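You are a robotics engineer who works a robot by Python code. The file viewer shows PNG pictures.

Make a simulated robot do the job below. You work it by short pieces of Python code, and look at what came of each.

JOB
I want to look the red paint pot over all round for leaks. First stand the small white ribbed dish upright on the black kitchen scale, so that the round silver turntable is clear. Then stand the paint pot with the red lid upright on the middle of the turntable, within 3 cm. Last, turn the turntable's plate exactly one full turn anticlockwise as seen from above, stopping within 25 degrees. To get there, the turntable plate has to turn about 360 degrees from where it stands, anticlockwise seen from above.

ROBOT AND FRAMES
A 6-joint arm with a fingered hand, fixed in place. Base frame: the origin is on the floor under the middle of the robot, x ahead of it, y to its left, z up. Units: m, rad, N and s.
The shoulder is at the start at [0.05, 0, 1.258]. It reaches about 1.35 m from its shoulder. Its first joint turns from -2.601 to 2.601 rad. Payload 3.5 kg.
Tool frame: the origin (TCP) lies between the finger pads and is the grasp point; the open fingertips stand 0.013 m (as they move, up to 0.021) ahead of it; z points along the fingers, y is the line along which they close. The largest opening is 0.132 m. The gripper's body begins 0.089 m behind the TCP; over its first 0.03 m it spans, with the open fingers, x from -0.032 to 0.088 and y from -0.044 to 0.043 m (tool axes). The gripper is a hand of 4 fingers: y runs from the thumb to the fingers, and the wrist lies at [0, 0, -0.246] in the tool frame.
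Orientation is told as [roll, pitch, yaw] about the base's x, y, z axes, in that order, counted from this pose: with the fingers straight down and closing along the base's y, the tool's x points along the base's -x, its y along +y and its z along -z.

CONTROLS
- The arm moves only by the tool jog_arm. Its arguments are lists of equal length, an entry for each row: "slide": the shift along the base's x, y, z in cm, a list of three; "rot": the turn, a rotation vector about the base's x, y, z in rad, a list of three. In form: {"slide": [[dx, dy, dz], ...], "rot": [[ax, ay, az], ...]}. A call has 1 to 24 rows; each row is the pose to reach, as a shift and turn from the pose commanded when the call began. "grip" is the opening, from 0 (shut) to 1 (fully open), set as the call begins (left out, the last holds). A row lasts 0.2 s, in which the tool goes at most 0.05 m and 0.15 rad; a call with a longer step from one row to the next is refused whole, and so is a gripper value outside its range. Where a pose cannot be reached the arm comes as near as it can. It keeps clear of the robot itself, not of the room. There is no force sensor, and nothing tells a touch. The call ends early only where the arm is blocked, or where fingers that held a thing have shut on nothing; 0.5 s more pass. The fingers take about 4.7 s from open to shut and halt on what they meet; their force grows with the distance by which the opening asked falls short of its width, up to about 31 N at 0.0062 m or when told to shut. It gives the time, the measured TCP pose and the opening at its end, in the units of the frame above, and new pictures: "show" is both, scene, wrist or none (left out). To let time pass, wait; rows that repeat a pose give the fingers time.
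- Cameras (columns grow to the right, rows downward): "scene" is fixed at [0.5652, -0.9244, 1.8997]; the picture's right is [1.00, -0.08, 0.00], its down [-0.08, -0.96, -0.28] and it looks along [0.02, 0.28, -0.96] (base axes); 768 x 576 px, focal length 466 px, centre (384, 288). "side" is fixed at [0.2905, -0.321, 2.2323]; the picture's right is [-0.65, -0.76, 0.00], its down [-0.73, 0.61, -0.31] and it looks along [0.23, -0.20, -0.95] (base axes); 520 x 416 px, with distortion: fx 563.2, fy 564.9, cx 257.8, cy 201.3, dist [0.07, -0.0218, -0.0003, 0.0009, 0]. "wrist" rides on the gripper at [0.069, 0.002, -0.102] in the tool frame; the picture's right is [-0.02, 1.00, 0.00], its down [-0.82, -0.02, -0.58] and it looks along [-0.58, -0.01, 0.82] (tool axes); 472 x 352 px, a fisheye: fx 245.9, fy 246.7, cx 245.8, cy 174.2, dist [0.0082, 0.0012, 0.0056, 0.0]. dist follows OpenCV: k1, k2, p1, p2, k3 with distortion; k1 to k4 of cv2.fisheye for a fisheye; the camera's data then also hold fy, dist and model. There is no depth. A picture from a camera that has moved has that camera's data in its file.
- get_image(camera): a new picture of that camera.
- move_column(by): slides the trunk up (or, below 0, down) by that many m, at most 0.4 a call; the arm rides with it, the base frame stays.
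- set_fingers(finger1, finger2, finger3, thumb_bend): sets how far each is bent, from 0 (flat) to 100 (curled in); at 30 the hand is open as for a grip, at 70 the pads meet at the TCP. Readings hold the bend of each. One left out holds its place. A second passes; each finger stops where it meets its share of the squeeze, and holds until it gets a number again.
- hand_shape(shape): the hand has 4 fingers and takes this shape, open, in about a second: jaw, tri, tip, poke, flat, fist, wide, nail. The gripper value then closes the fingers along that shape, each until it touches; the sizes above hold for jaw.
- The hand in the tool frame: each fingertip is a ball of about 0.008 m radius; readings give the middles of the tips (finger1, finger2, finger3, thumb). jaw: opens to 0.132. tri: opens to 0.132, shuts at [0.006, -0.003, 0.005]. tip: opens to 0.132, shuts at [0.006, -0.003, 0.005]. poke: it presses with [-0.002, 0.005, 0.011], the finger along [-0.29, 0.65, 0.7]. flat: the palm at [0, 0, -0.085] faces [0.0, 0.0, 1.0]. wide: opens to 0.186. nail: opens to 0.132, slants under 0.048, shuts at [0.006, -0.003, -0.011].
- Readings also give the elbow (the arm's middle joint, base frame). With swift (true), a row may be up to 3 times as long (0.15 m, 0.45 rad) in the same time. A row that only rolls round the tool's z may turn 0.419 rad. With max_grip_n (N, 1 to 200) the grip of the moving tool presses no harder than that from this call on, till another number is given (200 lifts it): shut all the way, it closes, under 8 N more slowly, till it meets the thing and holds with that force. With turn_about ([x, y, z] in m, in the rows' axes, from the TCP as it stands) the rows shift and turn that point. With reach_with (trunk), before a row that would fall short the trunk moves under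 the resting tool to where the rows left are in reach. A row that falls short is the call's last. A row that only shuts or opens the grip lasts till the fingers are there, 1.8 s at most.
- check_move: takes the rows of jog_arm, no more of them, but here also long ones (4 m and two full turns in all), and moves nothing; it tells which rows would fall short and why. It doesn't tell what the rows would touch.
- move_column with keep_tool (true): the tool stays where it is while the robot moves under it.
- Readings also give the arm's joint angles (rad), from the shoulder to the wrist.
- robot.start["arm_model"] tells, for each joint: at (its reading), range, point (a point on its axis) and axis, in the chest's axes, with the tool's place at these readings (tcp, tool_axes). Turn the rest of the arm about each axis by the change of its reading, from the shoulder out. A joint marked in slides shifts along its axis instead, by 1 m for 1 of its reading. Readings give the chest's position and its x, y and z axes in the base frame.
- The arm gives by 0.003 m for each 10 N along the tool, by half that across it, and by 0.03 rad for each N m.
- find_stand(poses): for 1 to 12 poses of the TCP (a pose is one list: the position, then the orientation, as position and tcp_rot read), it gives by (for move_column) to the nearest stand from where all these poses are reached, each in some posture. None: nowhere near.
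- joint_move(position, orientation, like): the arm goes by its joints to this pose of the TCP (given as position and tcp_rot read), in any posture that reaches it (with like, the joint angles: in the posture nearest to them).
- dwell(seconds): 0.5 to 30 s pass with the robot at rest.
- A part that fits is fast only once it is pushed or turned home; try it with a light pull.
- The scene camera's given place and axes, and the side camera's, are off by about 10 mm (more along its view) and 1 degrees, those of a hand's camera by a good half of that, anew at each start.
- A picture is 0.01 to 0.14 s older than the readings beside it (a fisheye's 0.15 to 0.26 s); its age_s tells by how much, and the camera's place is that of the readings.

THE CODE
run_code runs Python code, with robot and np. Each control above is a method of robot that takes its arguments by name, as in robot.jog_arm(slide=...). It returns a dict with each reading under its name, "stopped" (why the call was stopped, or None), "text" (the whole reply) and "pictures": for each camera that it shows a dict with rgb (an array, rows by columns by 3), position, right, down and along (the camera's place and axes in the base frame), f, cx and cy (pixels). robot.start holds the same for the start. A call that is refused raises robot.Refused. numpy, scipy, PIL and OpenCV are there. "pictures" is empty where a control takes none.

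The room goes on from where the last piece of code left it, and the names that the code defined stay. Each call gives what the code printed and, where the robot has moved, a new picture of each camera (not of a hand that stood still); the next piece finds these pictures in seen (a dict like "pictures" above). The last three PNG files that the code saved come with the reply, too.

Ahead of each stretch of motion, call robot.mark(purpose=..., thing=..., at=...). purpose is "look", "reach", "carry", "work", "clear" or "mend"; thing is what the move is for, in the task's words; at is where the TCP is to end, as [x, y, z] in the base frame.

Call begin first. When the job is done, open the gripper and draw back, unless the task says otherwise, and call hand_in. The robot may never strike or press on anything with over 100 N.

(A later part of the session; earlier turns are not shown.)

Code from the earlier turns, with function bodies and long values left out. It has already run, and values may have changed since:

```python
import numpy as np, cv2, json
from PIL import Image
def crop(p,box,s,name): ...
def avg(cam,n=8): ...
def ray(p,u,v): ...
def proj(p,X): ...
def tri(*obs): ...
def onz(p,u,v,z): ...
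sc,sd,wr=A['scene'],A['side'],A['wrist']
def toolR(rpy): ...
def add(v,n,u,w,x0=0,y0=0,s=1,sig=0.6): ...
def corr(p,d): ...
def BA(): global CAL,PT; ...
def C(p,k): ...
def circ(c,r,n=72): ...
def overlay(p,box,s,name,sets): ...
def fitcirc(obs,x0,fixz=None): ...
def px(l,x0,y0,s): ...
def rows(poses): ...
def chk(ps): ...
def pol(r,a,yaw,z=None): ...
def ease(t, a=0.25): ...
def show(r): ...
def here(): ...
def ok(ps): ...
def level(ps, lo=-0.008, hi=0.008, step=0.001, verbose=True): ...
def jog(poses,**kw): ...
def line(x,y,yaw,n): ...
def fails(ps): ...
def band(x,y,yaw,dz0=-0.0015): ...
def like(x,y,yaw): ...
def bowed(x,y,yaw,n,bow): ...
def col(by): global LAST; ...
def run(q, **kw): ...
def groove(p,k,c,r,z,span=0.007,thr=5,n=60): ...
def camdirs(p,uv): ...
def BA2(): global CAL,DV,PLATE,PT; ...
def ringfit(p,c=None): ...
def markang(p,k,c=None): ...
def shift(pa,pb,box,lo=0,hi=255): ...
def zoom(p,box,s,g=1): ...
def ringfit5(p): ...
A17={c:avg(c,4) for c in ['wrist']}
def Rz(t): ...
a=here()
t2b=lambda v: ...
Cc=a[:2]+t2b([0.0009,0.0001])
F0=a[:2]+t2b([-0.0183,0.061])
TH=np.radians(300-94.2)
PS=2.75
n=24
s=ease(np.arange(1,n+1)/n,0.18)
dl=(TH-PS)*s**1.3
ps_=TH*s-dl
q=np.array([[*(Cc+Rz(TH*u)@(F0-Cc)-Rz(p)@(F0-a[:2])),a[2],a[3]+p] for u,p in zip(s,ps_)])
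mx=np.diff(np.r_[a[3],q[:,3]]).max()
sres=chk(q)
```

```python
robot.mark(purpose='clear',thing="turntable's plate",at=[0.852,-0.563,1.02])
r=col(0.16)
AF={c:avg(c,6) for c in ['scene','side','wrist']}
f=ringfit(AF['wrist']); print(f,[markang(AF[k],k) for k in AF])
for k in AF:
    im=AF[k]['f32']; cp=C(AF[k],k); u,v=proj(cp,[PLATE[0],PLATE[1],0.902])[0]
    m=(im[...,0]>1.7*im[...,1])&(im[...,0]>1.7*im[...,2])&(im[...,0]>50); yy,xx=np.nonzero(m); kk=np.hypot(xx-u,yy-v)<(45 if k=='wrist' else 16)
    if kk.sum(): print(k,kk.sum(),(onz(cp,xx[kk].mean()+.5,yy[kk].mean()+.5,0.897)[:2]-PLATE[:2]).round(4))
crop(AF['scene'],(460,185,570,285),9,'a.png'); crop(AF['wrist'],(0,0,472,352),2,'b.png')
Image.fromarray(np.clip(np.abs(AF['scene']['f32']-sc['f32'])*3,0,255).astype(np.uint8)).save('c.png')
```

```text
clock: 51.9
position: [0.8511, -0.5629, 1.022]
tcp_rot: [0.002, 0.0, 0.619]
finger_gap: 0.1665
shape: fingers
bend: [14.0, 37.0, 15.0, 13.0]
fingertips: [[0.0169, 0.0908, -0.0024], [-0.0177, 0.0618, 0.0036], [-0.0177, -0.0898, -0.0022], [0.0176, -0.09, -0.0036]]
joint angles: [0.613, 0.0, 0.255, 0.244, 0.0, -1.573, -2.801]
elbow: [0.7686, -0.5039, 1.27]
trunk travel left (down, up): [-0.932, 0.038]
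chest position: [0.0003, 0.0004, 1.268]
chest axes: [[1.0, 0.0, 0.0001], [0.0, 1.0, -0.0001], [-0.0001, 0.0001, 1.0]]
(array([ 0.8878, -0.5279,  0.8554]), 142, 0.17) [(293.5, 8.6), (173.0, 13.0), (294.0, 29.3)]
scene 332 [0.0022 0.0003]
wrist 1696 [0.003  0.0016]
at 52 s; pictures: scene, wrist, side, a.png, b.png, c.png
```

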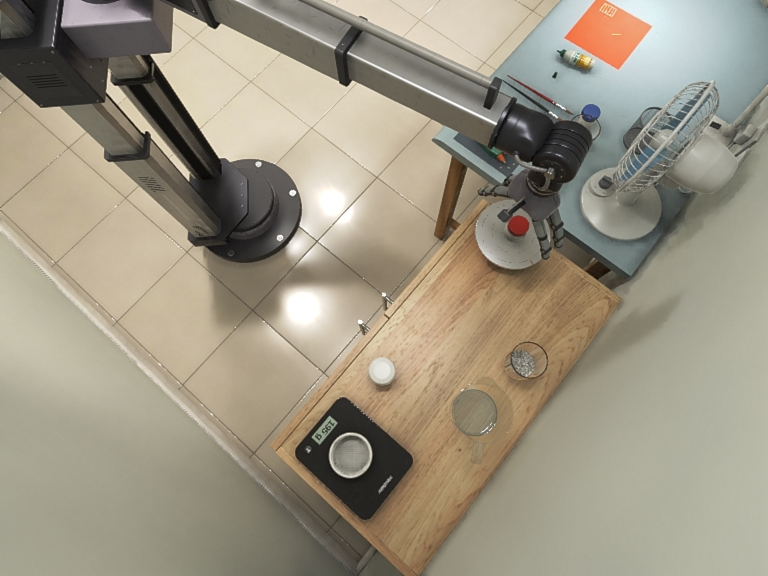

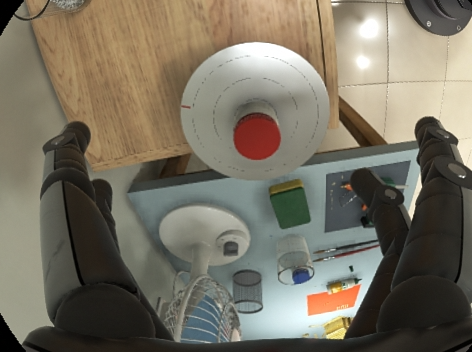

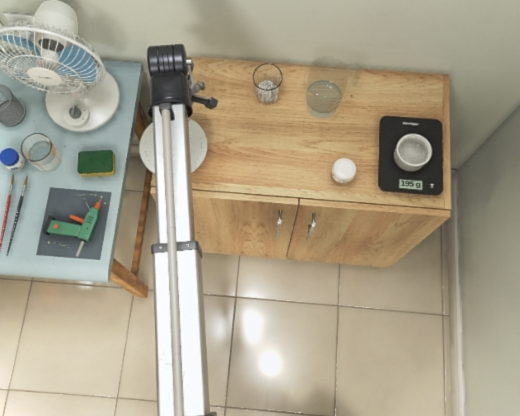

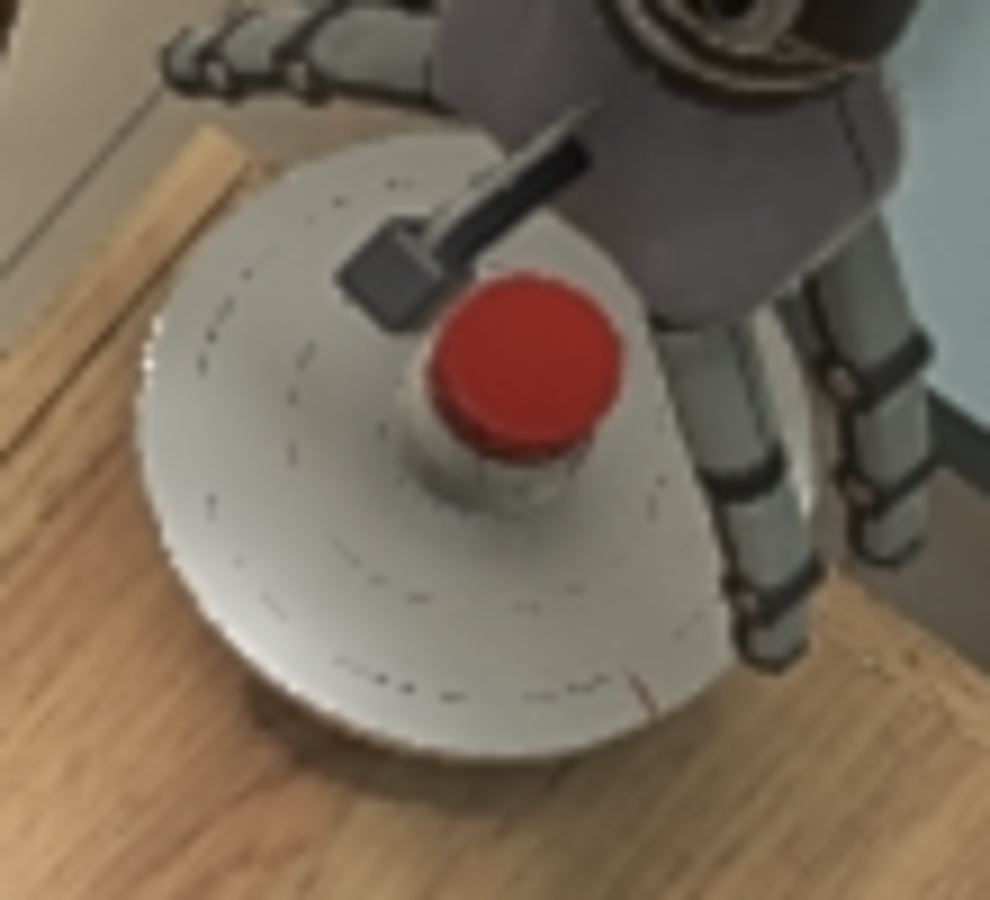

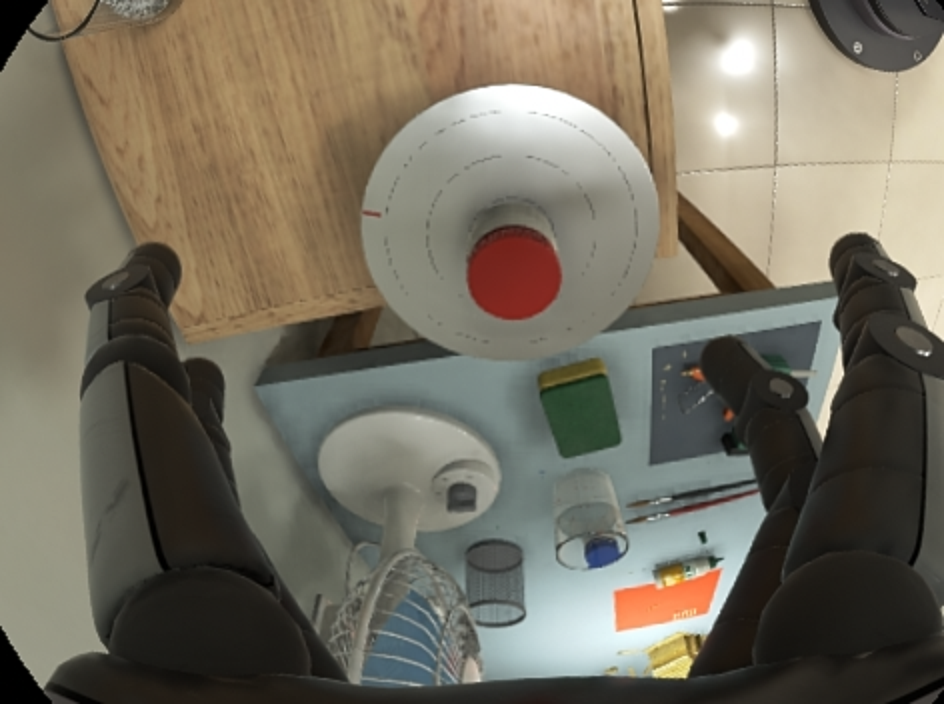

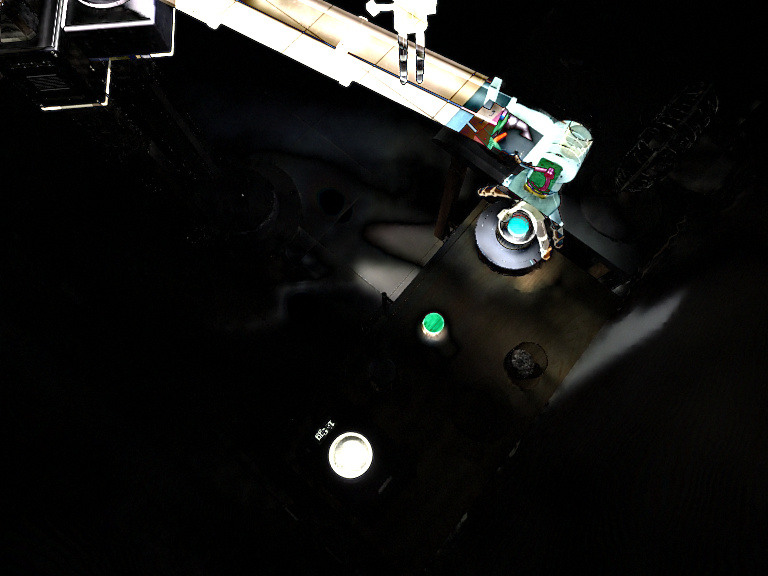

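Request:
hand_in()

```text
Handed in.
```

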